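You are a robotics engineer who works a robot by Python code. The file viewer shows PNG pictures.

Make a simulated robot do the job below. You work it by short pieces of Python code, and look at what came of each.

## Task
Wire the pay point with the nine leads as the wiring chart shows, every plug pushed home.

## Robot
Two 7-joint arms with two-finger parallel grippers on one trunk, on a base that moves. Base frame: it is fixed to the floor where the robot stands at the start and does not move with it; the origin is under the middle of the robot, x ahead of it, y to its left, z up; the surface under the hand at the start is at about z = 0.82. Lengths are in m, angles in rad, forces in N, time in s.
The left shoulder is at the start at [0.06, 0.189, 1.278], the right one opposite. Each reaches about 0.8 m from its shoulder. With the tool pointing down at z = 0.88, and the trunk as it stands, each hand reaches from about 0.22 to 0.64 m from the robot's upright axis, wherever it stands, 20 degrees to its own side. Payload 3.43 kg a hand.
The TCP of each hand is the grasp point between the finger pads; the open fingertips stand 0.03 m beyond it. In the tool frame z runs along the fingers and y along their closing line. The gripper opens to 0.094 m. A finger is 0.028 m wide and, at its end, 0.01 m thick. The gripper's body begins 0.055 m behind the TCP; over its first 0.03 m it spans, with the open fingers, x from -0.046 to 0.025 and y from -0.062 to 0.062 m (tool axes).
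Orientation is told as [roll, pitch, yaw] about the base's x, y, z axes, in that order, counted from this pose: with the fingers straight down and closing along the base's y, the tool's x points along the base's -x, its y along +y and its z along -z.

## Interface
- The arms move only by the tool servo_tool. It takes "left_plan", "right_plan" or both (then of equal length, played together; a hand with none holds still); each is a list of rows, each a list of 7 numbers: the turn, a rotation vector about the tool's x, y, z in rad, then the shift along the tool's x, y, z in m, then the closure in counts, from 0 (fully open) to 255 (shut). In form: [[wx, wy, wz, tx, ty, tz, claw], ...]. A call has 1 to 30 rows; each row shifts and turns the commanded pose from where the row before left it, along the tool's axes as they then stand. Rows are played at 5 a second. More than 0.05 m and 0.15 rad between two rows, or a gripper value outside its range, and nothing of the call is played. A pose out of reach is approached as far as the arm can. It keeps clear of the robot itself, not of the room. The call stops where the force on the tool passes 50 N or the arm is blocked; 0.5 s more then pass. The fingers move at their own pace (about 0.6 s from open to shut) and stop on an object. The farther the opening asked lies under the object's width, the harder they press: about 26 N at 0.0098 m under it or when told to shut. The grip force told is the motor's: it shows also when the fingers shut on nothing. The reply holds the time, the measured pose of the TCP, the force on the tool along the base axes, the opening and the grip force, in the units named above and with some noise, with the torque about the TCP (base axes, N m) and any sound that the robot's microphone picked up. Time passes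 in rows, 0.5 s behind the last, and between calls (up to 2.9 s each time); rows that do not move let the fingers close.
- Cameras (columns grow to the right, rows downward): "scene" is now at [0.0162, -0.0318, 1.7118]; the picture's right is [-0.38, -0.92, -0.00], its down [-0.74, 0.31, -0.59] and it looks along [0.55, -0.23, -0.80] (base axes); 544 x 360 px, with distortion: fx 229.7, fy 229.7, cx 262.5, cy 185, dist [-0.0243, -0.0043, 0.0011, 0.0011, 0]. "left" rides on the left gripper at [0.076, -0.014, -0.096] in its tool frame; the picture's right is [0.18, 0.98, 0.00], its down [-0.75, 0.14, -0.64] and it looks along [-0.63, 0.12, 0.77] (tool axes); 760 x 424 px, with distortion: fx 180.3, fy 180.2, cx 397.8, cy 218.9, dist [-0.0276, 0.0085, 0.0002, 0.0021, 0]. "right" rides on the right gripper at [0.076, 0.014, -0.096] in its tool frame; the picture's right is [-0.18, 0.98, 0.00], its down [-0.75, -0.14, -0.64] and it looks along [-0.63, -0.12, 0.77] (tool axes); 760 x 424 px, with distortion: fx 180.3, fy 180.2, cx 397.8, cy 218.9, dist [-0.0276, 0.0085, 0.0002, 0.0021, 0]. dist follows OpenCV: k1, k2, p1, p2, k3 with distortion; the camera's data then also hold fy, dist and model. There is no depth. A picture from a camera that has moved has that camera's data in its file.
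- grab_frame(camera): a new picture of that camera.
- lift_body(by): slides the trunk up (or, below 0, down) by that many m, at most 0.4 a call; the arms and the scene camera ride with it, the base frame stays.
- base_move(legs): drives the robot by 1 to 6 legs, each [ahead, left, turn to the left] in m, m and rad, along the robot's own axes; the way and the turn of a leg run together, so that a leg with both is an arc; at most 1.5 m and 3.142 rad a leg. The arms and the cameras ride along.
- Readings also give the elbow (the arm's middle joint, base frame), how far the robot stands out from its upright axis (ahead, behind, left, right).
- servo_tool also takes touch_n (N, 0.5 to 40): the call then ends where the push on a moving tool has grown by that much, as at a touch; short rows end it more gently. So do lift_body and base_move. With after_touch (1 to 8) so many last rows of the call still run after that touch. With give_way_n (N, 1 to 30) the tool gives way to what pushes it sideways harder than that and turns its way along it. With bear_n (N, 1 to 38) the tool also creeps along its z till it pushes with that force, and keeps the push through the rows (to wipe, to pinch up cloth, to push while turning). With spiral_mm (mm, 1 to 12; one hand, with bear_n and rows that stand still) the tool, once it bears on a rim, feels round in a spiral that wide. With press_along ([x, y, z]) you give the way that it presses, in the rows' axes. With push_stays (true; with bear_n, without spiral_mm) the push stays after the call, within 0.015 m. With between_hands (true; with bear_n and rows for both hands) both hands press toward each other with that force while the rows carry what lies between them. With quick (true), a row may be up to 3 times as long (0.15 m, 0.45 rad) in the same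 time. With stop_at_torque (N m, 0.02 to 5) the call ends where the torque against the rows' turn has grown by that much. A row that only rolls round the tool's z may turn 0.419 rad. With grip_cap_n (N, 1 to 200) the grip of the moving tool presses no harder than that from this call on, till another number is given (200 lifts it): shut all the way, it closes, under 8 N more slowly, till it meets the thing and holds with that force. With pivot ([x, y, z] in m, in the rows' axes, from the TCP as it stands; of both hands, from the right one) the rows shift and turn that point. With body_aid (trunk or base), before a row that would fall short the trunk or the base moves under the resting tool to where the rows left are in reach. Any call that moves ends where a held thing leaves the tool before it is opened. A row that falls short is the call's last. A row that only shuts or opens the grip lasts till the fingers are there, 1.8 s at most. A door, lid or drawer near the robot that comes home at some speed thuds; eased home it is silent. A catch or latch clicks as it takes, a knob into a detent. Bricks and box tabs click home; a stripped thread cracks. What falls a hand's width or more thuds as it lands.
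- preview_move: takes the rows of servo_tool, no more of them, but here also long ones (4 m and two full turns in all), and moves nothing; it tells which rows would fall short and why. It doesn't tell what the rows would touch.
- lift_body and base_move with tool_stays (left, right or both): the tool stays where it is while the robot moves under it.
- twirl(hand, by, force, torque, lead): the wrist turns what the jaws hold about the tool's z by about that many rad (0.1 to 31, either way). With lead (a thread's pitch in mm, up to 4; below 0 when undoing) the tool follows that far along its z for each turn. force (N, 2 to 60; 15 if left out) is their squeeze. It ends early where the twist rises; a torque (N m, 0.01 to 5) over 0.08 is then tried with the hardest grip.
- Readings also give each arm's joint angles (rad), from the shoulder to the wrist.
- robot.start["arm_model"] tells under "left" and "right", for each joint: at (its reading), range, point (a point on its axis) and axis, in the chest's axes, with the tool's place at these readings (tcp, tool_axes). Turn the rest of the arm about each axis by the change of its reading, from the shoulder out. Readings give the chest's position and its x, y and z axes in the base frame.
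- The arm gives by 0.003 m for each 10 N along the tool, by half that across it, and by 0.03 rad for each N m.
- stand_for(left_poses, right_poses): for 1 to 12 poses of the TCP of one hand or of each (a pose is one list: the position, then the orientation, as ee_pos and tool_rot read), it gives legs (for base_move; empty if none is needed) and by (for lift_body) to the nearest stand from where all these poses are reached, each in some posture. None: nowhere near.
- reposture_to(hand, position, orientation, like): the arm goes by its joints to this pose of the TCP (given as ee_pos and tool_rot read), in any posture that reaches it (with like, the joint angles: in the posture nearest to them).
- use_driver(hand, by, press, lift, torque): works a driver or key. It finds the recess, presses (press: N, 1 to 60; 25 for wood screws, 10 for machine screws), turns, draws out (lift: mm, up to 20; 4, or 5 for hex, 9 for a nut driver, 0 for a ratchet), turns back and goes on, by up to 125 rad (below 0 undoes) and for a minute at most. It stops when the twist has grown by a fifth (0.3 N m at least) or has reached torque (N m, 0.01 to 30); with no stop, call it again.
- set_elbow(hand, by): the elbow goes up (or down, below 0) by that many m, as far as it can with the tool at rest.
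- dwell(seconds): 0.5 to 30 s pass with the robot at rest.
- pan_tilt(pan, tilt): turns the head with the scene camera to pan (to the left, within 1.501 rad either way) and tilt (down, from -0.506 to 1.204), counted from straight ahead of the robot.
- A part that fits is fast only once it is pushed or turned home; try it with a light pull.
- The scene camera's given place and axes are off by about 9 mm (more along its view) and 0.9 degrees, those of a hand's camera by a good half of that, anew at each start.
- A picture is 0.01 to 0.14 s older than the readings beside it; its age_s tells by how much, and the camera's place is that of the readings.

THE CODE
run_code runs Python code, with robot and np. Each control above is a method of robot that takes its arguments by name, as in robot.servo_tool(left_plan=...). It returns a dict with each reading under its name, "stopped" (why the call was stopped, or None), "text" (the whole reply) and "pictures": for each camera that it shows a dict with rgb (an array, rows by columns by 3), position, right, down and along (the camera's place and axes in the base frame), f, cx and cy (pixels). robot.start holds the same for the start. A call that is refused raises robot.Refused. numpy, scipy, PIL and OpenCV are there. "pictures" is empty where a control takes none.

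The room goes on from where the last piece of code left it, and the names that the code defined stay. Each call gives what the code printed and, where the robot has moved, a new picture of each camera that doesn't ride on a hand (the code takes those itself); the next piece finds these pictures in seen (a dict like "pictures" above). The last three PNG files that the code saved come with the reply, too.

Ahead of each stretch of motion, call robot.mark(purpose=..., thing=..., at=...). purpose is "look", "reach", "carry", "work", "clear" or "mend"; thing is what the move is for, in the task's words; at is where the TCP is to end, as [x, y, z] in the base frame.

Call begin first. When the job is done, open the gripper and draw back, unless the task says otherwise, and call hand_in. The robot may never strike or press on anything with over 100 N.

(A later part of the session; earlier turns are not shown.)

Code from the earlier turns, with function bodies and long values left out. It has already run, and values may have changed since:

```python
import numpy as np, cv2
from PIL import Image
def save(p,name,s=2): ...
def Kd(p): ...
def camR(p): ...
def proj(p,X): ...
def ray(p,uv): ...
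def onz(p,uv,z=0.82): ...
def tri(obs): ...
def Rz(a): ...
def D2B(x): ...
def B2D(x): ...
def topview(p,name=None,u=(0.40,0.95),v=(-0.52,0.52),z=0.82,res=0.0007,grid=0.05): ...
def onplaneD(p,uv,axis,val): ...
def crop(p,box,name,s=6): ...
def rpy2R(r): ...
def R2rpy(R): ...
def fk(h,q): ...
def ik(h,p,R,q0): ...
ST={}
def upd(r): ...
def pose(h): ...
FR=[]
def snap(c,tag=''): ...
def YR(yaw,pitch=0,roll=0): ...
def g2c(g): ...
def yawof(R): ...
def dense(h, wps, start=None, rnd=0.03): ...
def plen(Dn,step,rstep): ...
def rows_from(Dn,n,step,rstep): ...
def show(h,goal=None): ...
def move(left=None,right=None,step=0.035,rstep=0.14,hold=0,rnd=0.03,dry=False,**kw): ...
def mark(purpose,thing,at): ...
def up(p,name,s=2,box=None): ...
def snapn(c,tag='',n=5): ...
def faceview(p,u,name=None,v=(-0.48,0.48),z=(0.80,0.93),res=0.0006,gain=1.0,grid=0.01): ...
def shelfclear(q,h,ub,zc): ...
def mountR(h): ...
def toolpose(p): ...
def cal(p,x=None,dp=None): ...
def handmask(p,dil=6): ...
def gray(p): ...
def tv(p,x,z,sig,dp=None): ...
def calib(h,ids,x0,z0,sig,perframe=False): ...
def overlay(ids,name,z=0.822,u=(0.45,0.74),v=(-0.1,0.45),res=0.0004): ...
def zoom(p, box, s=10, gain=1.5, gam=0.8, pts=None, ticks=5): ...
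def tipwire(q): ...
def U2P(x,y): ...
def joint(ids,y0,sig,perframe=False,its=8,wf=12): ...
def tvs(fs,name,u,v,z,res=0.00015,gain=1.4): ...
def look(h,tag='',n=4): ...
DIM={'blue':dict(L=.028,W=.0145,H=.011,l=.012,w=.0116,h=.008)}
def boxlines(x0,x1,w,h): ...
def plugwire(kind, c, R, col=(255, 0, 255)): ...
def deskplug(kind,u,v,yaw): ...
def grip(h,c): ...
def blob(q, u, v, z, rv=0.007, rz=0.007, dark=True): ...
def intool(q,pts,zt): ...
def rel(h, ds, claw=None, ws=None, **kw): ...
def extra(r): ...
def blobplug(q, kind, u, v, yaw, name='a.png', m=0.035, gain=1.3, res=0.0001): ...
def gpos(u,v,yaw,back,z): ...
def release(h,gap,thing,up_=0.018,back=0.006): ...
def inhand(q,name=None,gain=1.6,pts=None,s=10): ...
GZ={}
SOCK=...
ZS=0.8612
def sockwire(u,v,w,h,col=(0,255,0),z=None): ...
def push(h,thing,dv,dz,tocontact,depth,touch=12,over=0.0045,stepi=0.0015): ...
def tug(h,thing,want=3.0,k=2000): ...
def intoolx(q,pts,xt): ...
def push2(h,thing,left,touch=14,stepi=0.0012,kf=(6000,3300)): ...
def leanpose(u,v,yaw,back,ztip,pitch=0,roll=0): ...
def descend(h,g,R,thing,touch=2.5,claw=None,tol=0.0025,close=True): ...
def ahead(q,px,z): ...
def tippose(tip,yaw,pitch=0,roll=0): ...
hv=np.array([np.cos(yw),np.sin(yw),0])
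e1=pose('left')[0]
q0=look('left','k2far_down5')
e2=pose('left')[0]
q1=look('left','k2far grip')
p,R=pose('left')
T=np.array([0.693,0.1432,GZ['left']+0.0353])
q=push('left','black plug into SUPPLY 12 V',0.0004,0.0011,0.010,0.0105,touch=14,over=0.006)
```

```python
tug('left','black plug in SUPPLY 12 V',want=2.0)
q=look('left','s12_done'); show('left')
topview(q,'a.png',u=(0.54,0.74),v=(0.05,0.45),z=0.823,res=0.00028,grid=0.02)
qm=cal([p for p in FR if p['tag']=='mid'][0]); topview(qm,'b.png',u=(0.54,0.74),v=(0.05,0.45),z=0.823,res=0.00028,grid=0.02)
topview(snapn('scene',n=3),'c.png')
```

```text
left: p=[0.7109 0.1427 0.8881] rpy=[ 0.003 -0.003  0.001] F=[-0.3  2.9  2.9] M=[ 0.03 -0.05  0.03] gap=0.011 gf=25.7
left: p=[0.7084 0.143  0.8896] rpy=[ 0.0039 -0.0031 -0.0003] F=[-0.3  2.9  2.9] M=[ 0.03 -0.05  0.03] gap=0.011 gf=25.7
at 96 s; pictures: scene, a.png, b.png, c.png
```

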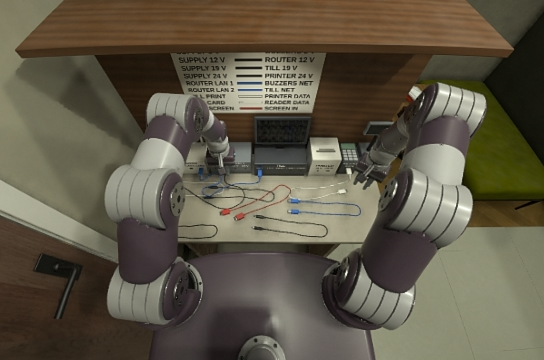

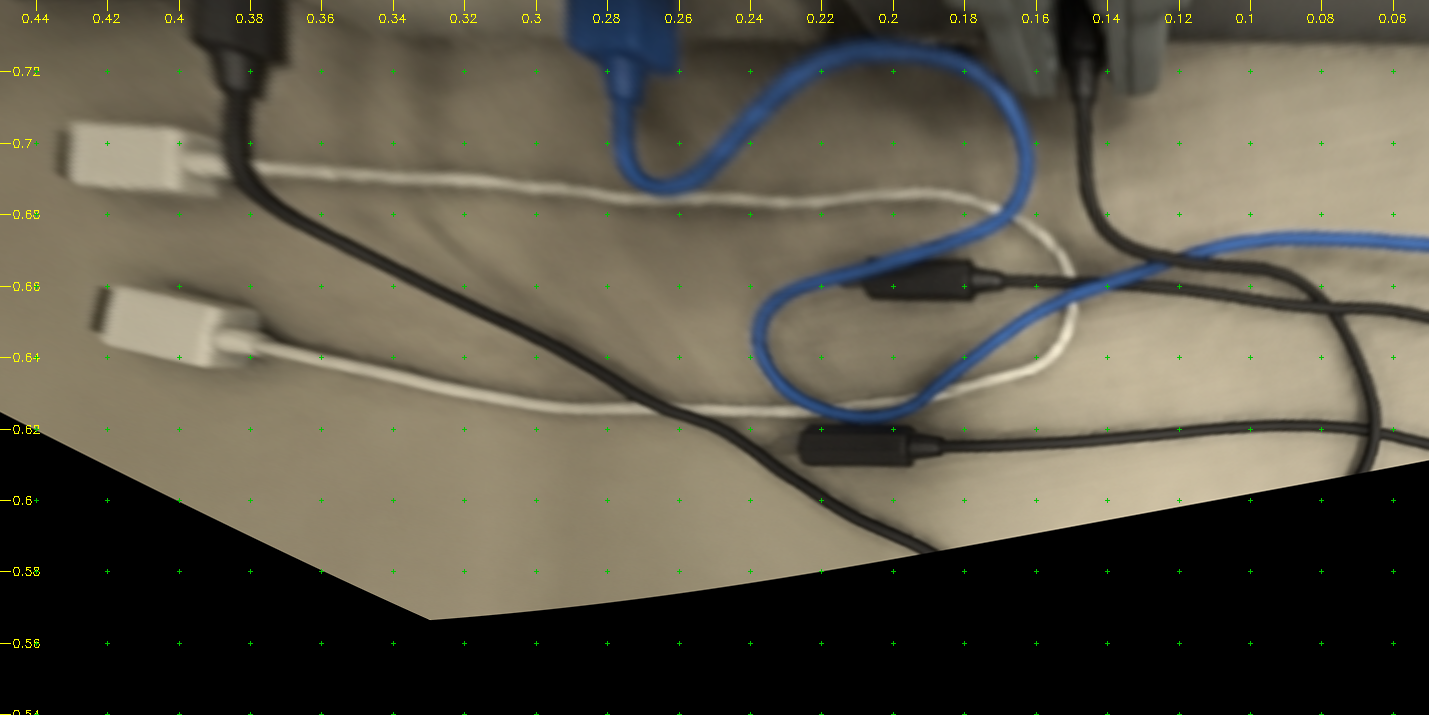

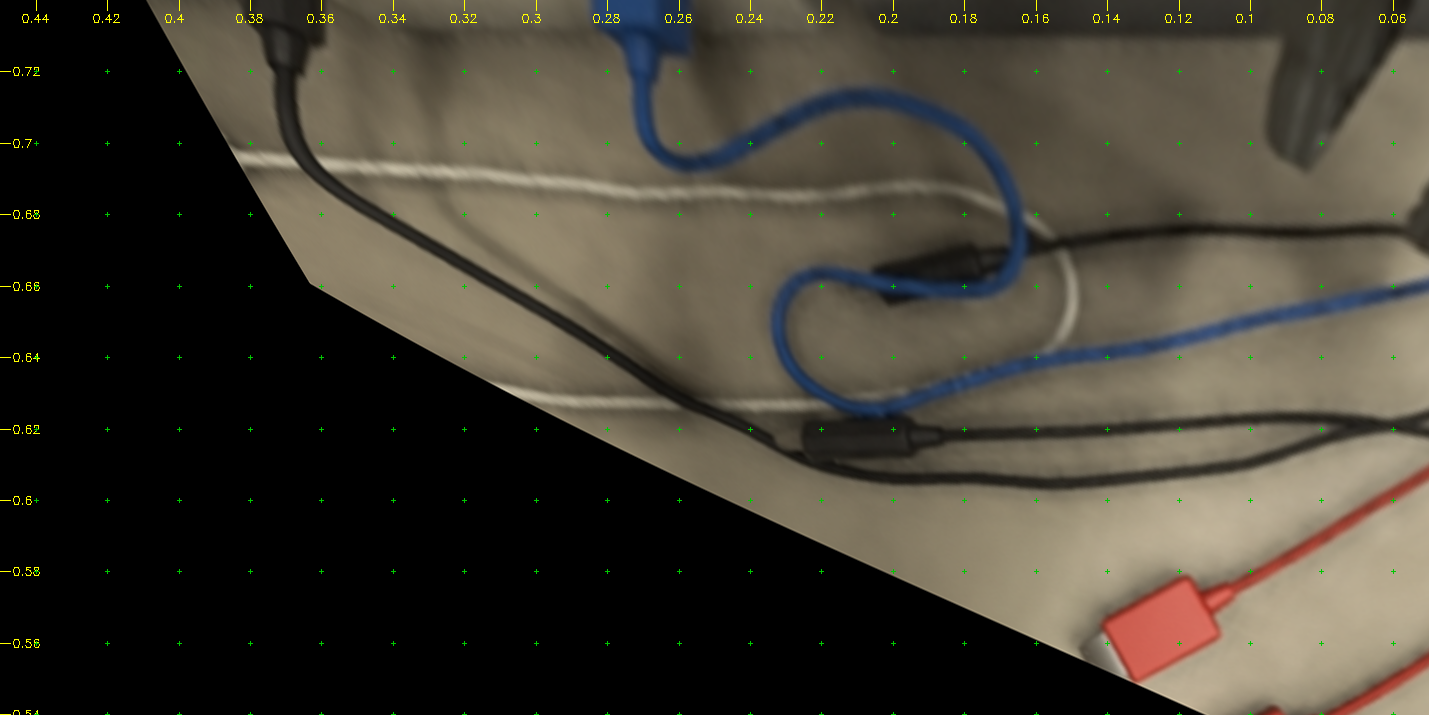

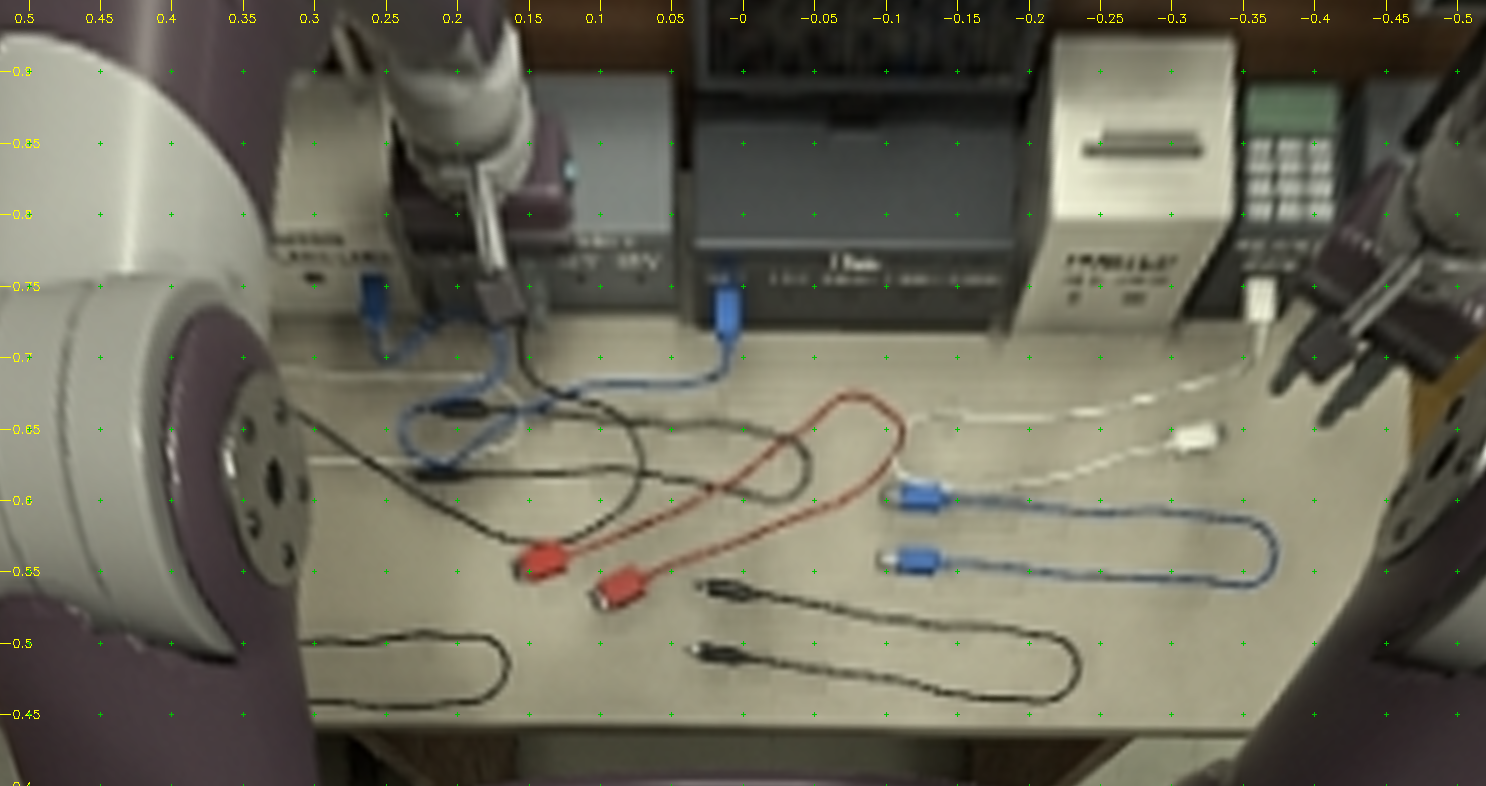

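```python
qr=look('right','wait'); 
qs=cal([p for p in FR if p['tag']=='reader_done'][0])
Image.fromarray(np.hstack([zoom(qr,(295,260,360,325),s=11,gain=1.1,gam=1),zoom(qs,(300,305,380,370),s=11,gain=1.1,gam=1)])).save('a.png')
blobplug(qr,'usb',0.642,-0.315,-1.40,'b.png',gain=1.1); blobplug(qs,'usb',0.642,-0.315,-1.40,'c.png',gain=1.1)
```

```text
at 96 s; pictures: a.png, b.png, c.png
```

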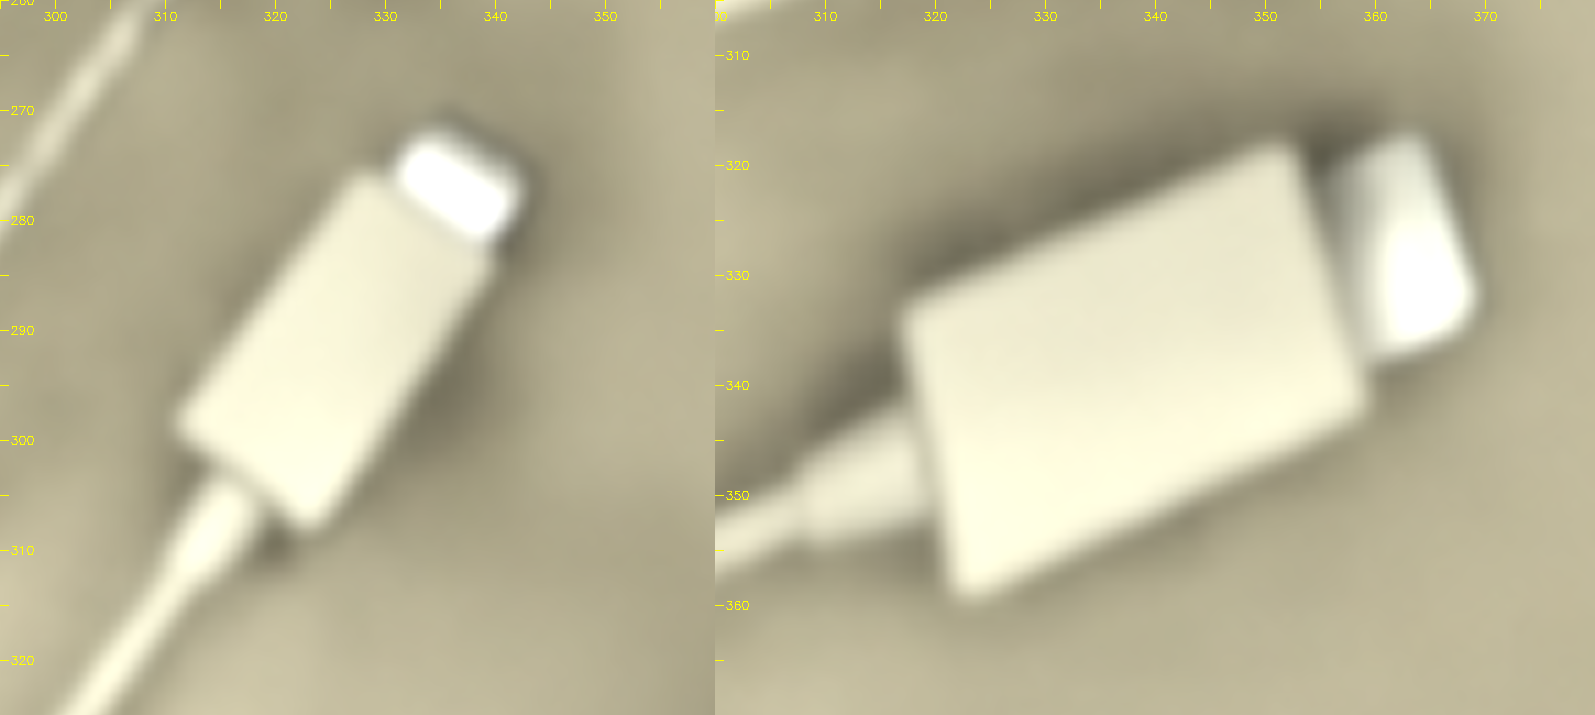

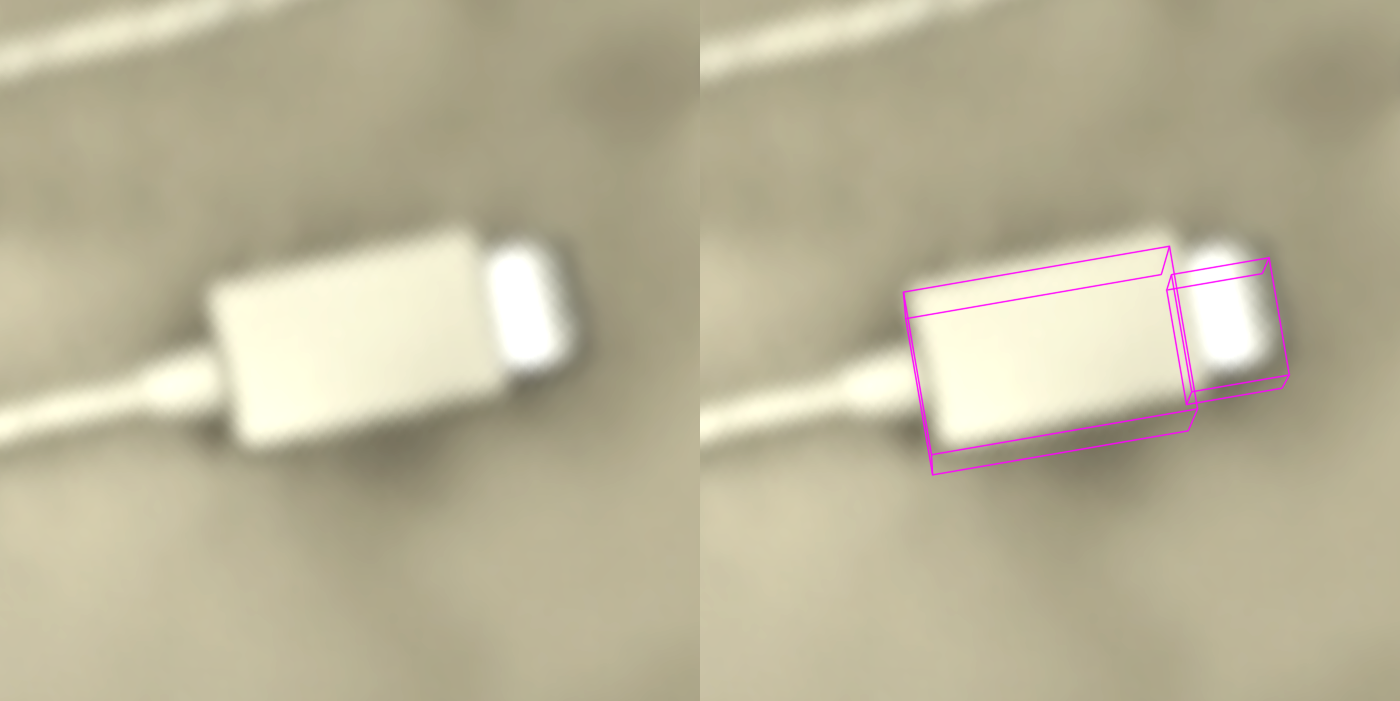

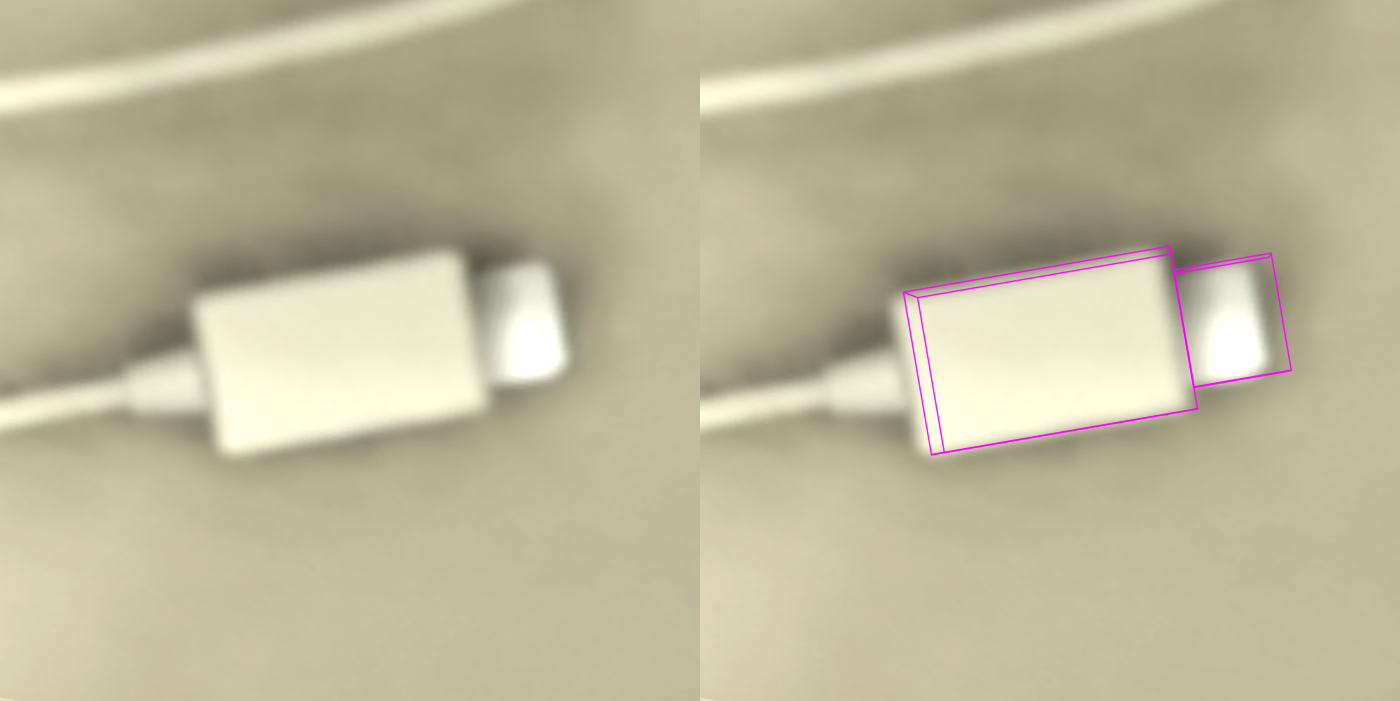

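```python
w=release('left',0.019,'black plug in SUPPLY 12 V')
WL=w+[([0.685,0.16,0.93],YR(0.05),None),([0.62,0.31,0.95],YR(0.4),None)]
g=gpos(0.643,-0.315,-1.37,0.005,0.8525)
WR=[(g+[0,-0.005,0.045],YR(-1.3),g2c(0.024)),(g+[0,0,0.018],YR(-1.37),None)]
mark('reach','the other plug of the white lead',g)
r=move(WL,WR,step=0.03,rnd=0.02)
qr=look('right','wnear_hover'); show('right')
blobplug(qr,'usb',0.643,-0.315,-1.37,'a.png',gain=1.1); q=look('left','parkL'); up(q,'b.png')
```

```text
left: p=[0.623  0.3127 0.946 ] rpy=[-0.002 -0.004  0.395] F=[ 0.8 -0.3 -0.4] M=[-0.01 -0.    0.01] gap=0.0186 gf=0.0 err_mm=[ 3.   2.7 -4. ]
right: p=[ 0.6407 -0.309   0.8707] rpy=[ 0.001 -0.004 -1.367] F=[-0.3 -0.6 -0.3] M=[-0.02  0.01  0.03] gap=0.0249 gf=0.1 err_mm=[-1.3  1.1  0.2]
right: p=[ 0.6417 -0.3087  0.8699] rpy=[ 0.0017 -0.0048 -1.368 ] F=[-0.3 -0.6 -0.3] M=[-0.02  0.01  0.03] gap=0.0249 gf=0.1
at 100 s; pictures: scene, a.png, b.png
```

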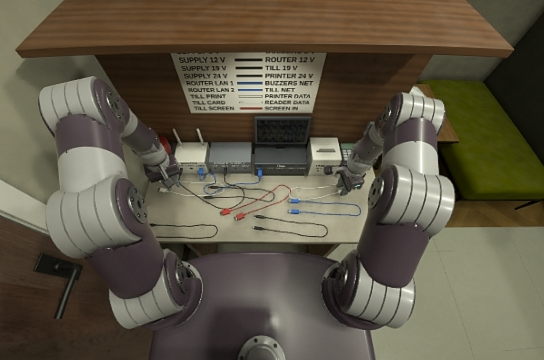

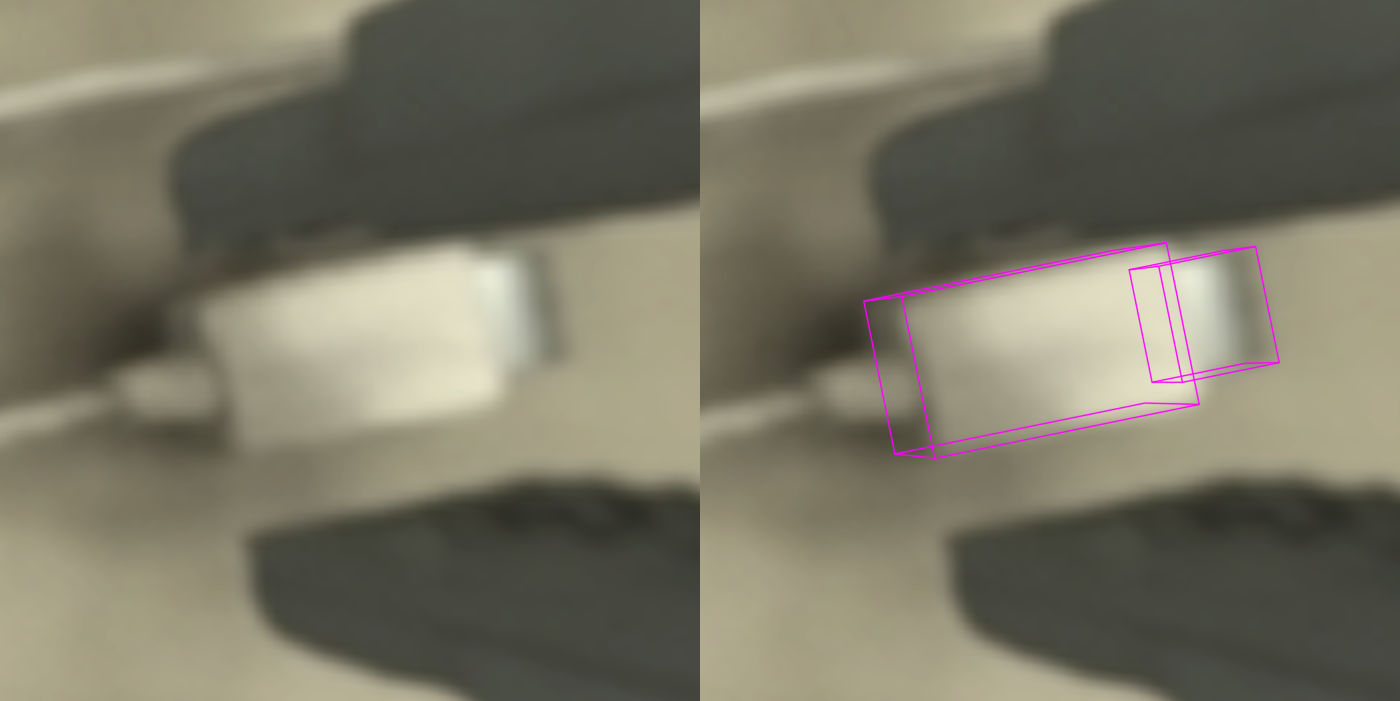

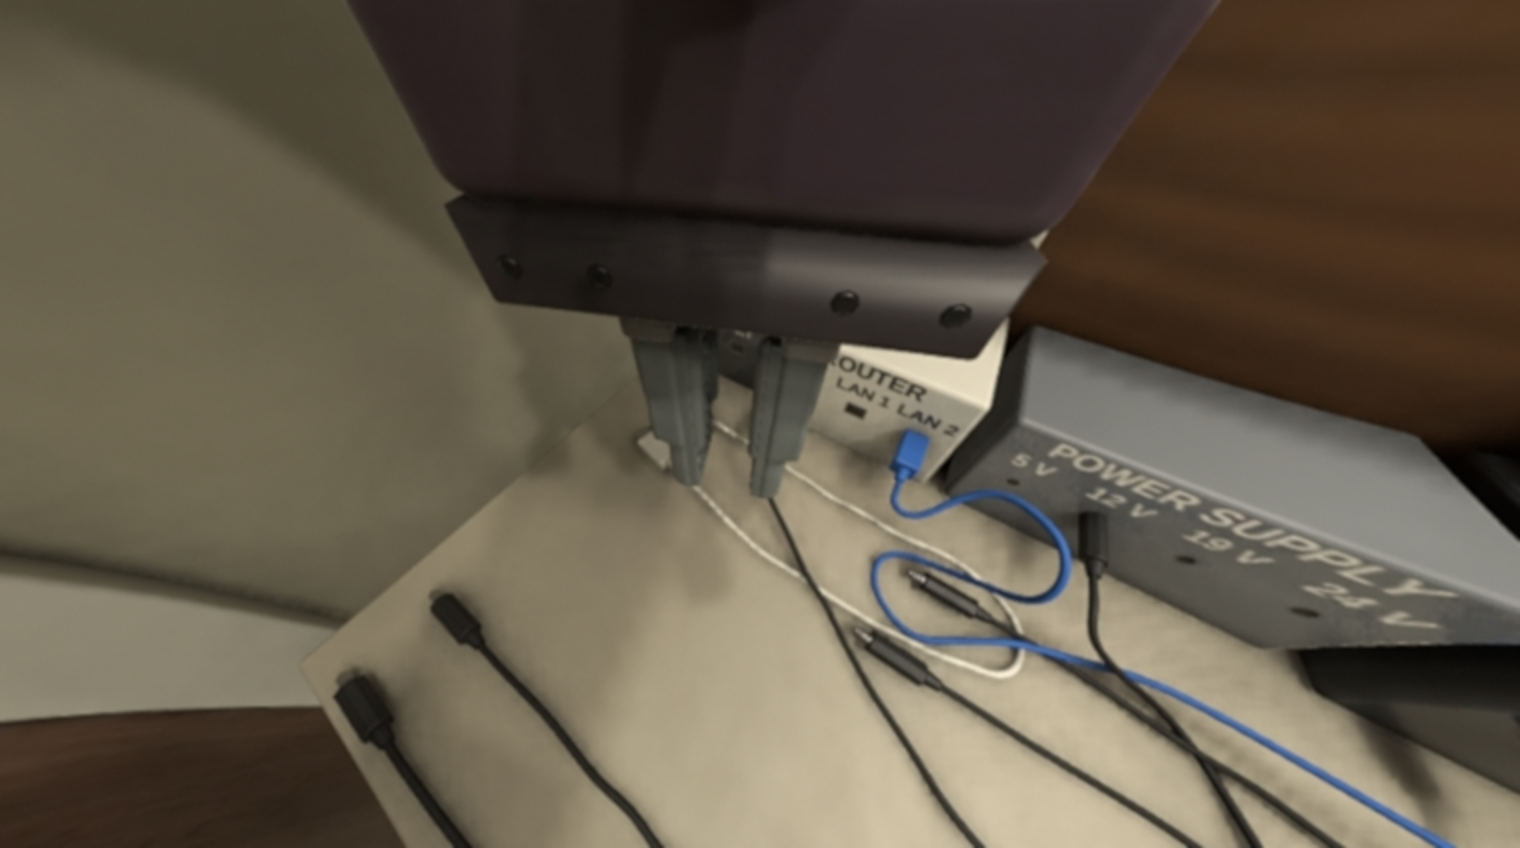

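```python
def standoff_pics(q,s,w,h,vr=0.14,gain=2.0):
    u,v=SOCK[s]; up(q,'a.png')
    Image.fromarray(np.hstack([inhand(q,gain=gain),inhand(q,gain=gain,pts=sockwire(u,v,w,h))])).save('b.png')
    im=faceview(q,u,None,v=(v-vr,v+vr),z=(0.81,0.91),res=0.0002,gain=gain*0.9)
    for k,(a,b) in SOCK.items():
        if abs(a-u)<0.001 and abs(b-v)<vr: cv2.drawMarker(im,(int(round((v+vr-b)/0.0002)),int(round((0.91-ZS)/0.0002))),(0,255,0),cv2.MARKER_CROSS,9,1)
    Image.fromarray(im).save('c.png')
q0,q1=descend('right',gpos(0.6432,-0.315,-1.37,0.0055,0.8525),YR(-1.37),'the other plug of the white lead')
print(ahead(q1,[(360,206.3)],0.828))
if ST['right_finger_gap']>0.015 and ST['right_grasp_force']>20:
    p,R=pose('right'); T=np.array([0.682,-0.113,GZ['right']+0.0368])
    mark('carry','white lead to TILL CARD',T)
    r=move(right=[(p+[-0.003,0.005,0.05],R,255),([0.635,-0.20,0.91],YR(-0.5),255),([0.655,-0.113,T[2]],YR(0),255),(T,YR(0),255)],step=0.025,rnd=0.02)
    qr=look('right','tcard_standoff'); show('right'); standoff_pics(qr,'tcard',0.0125,0.005)
    Image.fromarray(np.hstack([inhand(q1,gain=1.2),inhand(qr,gain=2.2),inhand(qr,gain=2.2,pts=sockwire(*SOCK['tcard'],0.0125,0.005))])).save('b.png')
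```

```text
right: p=[ 0.6426 -0.3122  0.8533] rpy=[ 0.002  0.006 -1.369] F=[-0.   0.1 -0.6] M=[-0.01 -0.05  0.02] gap=0.0249 gf=0.1 err_mm=[ 0.5 -2.6  0.8]
right: p=[ 0.6427 -0.3116  0.8531] rpy=[ 0.0045  0.0042 -1.3684] F=[-0.   0.1 -0.6] M=[-0.01 -0.05  0.02] gap=0.0249 gf=0.1
right: p=[ 0.6422 -0.3122  0.8534] rpy=[-0.001  0.005 -1.374] F=[0.1 0.8 0.2] M=[-0.03 -0.01 -0.01] gap=0.0159 gf=25.5
right: p=[ 0.6423 -0.3117  0.8535] rpy=[ 0.0011  0.0044 -1.376 ] F=[0.1 0.8 0.2] M=[-0.03 -0.01 -0.01] gap=0.0159 gf=25.5
grasp z 0.8533185237184211 goal 0.8525
[[ 0.0232 -0.0021 -0.0255]]
right: p=[ 0.6793 -0.1128  0.8894] rpy=[0.001 0.002 0.008] F=[-0.4  0.6 -0.8] M=[-0.01 -0.01 -0.03] gap=0.0159 gf=25.9 err_mm=[-2.7  0.2 -0.7]
right: p=[ 0.6783 -0.1115  0.8898] rpy=[-0.0008  0.0008  0.006 ] F=[-0.4  0.6 -0.8] M=[-0.01 -0.01 -0.03] gap=0.0159 gf=25.9
at 105 s; pictures: scene, a.png, c.png, b.png
```

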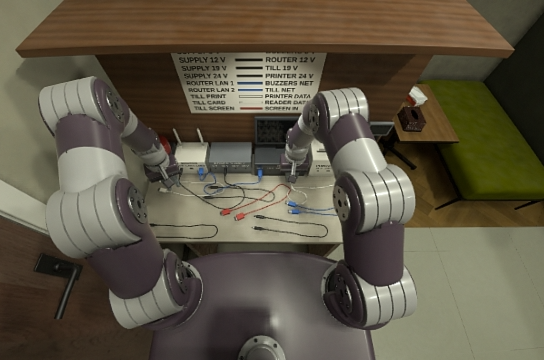

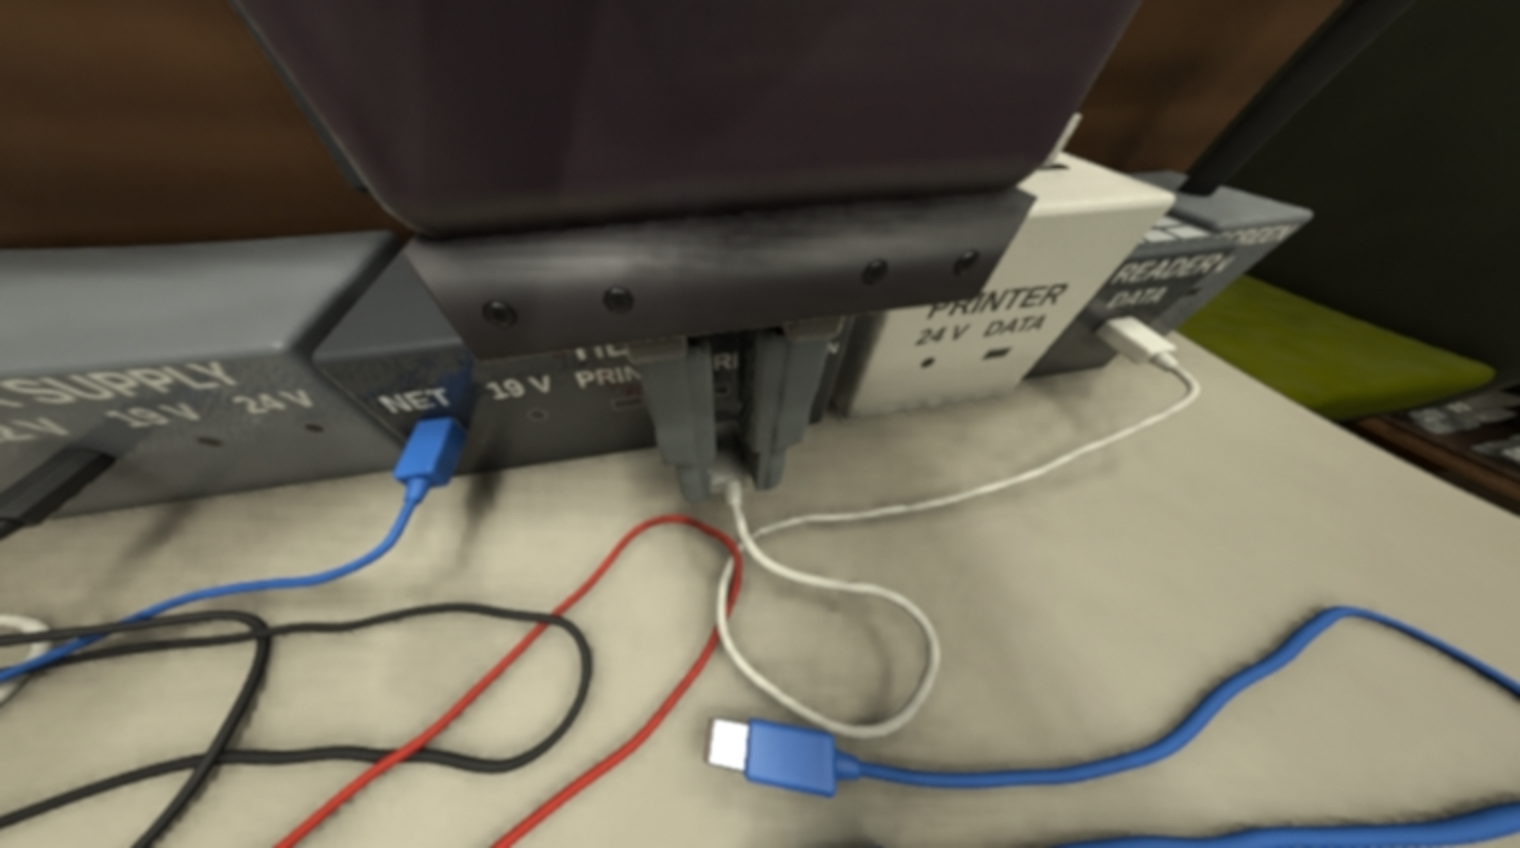

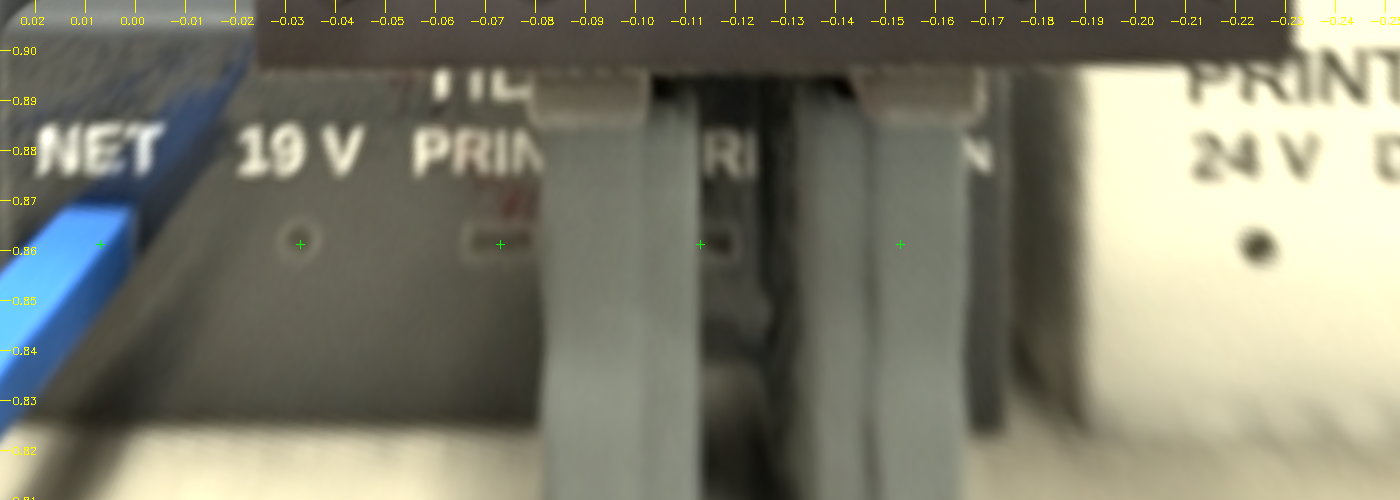

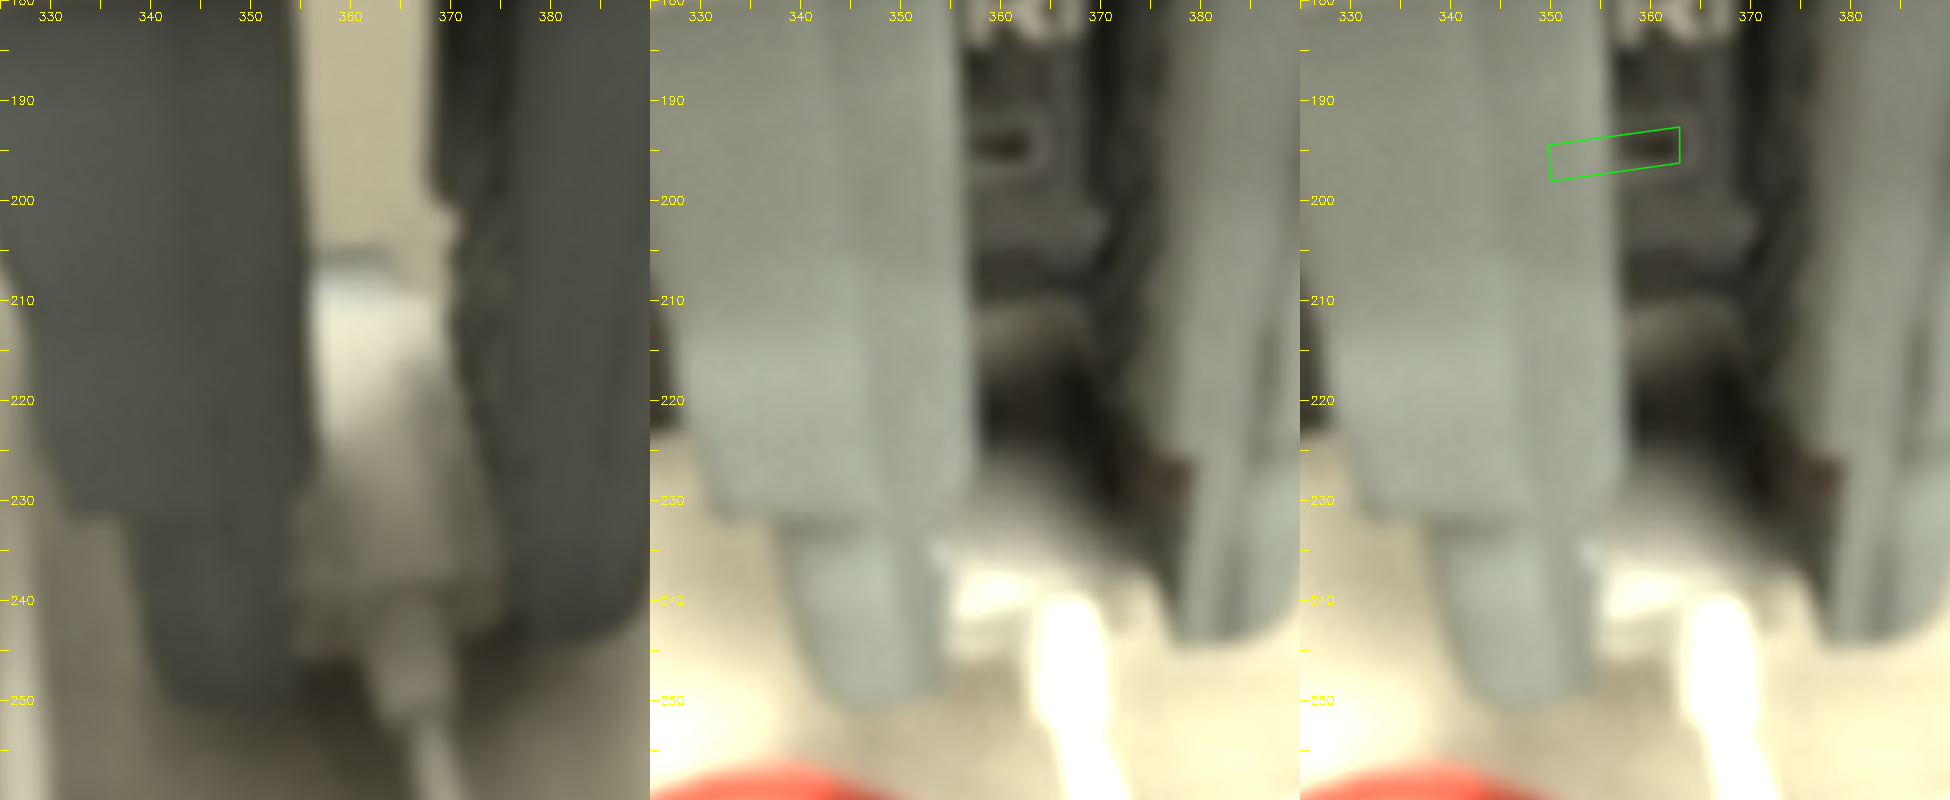

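```python
def heard(r): return 'snap' in r['text'] or 'click' in r['text']
def push(h,thing,dv,dz,tocontact,depth,touch=13,over=0.006,stepi=0.0015,pull=True):
    p,R=pose(h); mark('work',thing,p+[tocontact+depth,dv,dz])
    a=max(tocontact-0.003,0.001); n=int(np.ceil((tocontact+depth+over-a)/stepi))
    r=rel(h,[[a/2,dv/2,dz/2]]*2+[[stepi,0,0]]*n,touch_n=touch)
    print('went',np.round((pose(h)[0]-p)*1000,1),'of',round((tocontact+depth)*1000,1))
    q=look(h,thing); show(h)
    if pull and heard(r):
        tug(h,thing,want=2.5); q=look(h,thing+' done'); show(h)
    return q
qr=push('right','white plug in TILL CARD',-0.0014,0.0005,0.0125,0.010)
inhand(qr,'a.png',gain=2.4)
topview(qr,'b.png',u=(0.52,0.74),v=(-0.3,0.15),z=0.823,res=0.00032,grid=0.02)
DIM['hdmi']=dict(L=.028,W=.020,H=.010,l=.009,w=.014,h=.0045)
topview(look('left'),'c.png',u=(0.46,0.70),v=(0.0,0.35),z=0.826,res=0.0003,grid=0.02)
```

```text
>> stopped in row 14 (right hand): the force on the tool changed by as much as was asked; the commanded pose now lies on the row's line, as far along as the tool got | heard: snap | stopped in row 14 (right hand): the force on the tool changed by as much as was asked; the commanded pose now lies on the row's line, as far along as the tool got
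right: p=[ 0.7001 -0.1133  0.8903] rpy=[-0.004  0.011  0.003] F=[-2.4 -0.9  1.8] M=[-0.06  0.05 -0.1 ] gap=0.0158 gf=25.2
went [21.9 -1.8  0.5] of 22.5
right: p=[ 0.7    -0.1119  0.8916] rpy=[-0.0061  0.0092  0.0014] F=[-2.4 -0.9  1.8] M=[-0.06  0.05 -0.1 ] gap=0.0158 gf=25.2
right: p=[ 0.6999 -0.1134  0.8901] rpy=[0.002 0.    0.001] F=[ 2.5 -1.  -1.1] M=[-0.08 -0.05 -0.04] gap=0.0158 gf=26.1
right: p=[ 0.701  -0.113   0.8896] rpy=[ 0.0025  0.0004 -0.0009] F=[ 2.5 -1.  -1.1] M=[-0.08 -0.05 -0.04] gap=0.0158 gf=26.1
at 109 s; pictures: scene, a.png, b.png, c.png
```

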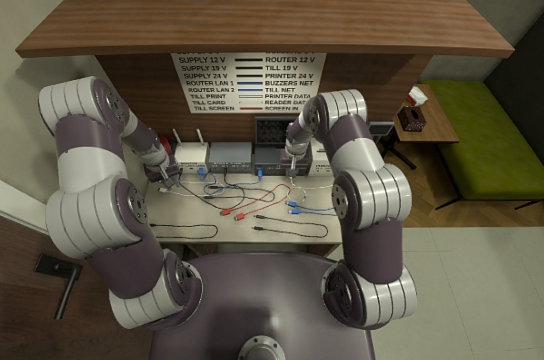

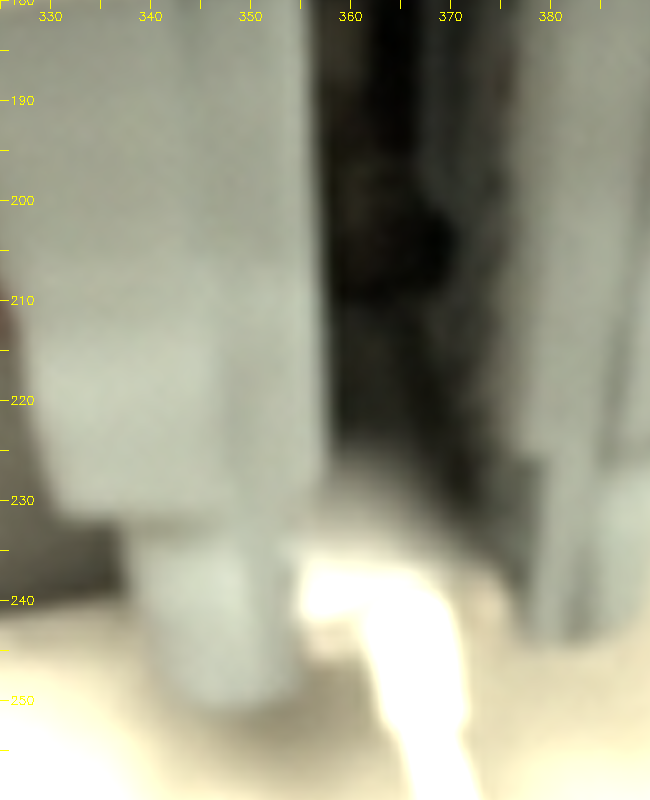

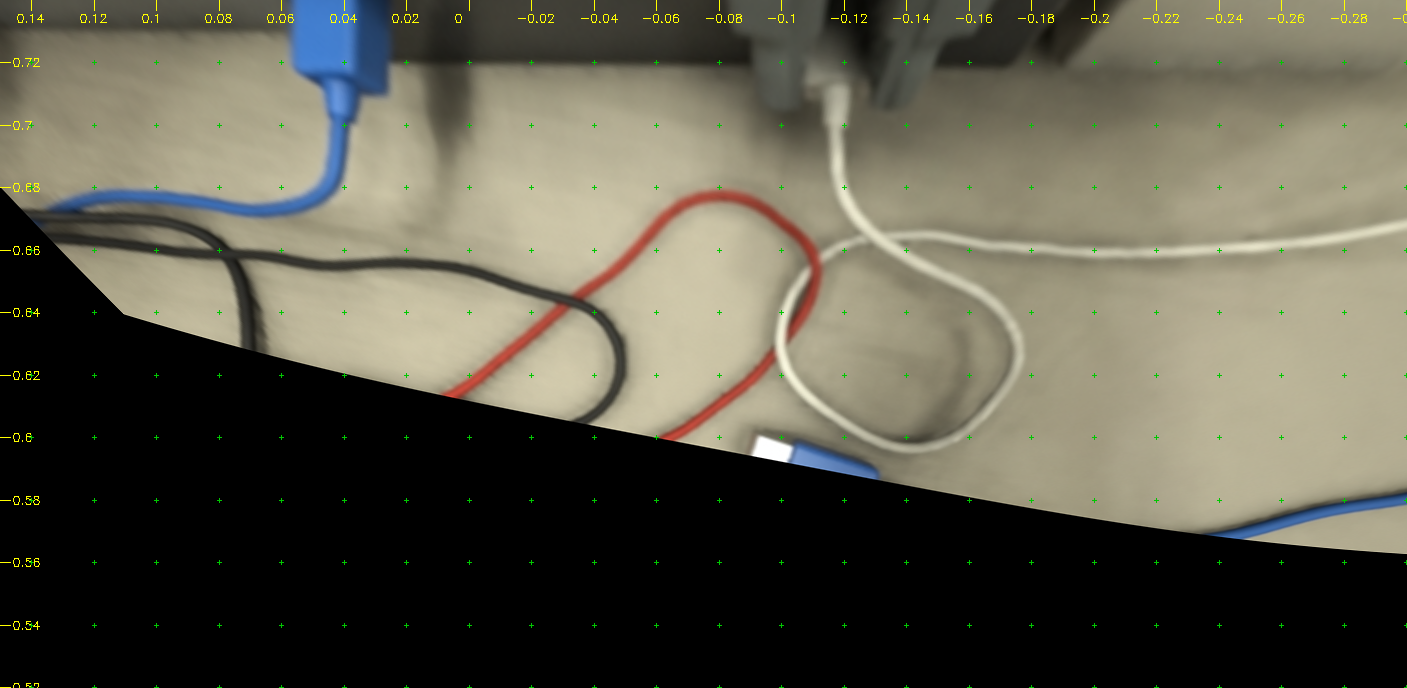

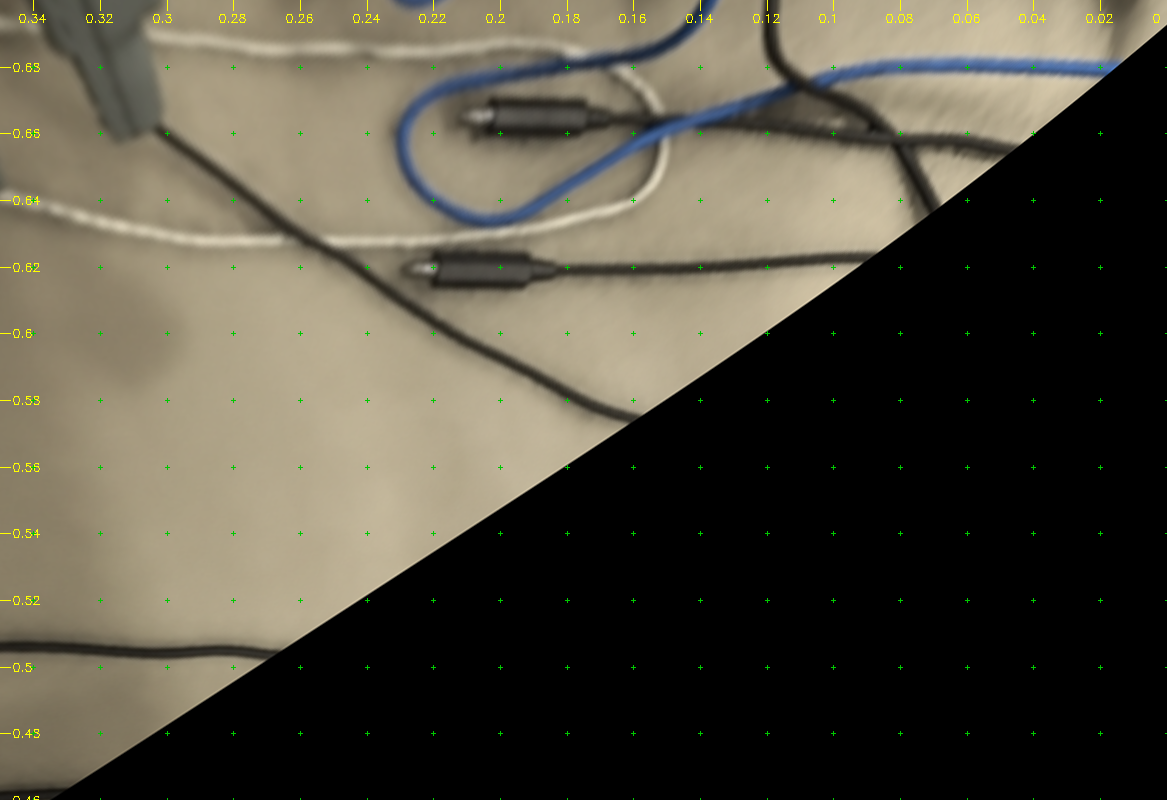

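```python
w=release('right',0.024,'white plug in TILL CARD')
WR=w+[([0.675,-0.125,0.925],YR(0.05),None),([0.58,-0.24,0.94],YR(0.6),g2c(0.028))]
g=np.array([0.618,0.158,0.852]); 
WL=[([0.612,0.20,0.925],YR(1.3),g2c(0.017)),(g+[0,0,0.045],YR(1.57),None),(g+[0,0,0.022],YR(1.57),None)]
look('left')
mark('reach','the near plug of the black lead in the back row',g+[0,0.042,0])
r=move(WL,WR,step=0.03,rnd=0.02)
q=look('left','k1near_hover'); show('left')
blobplug(q,'black',0.618,0.206,1.57,'a.png',m=0.07,res=0.0002,gain=1.6); up(q,'b.png')
```

```text
left: p=[0.6187 0.1572 0.873 ] rpy=[-0.003 -0.003  1.573] F=[-0.4  0.2  0.4] M=[-0.01 -0.02  0.  ] gap=0.0173 gf=0.1 err_mm=[ 0.7 -0.8 -1. ]
right: p=[ 0.5792 -0.2396  0.942 ] rpy=[-0.002  0.002  0.604] F=[-0.6  0.6 -0.5] M=[-0.02 -0.03 -0.01] gap=0.0282 gf=0.0 err_mm=[-0.8  0.4  2. ]
left: p=[0.6197 0.1574 0.8719] rpy=[-0.0015 -0.0073  1.5719] F=[-0.4  0.2  0.4] M=[-0.01 -0.02  0.  ] gap=0.0173 gf=0.1
at 113 s; pictures: scene, a.png, b.png
```

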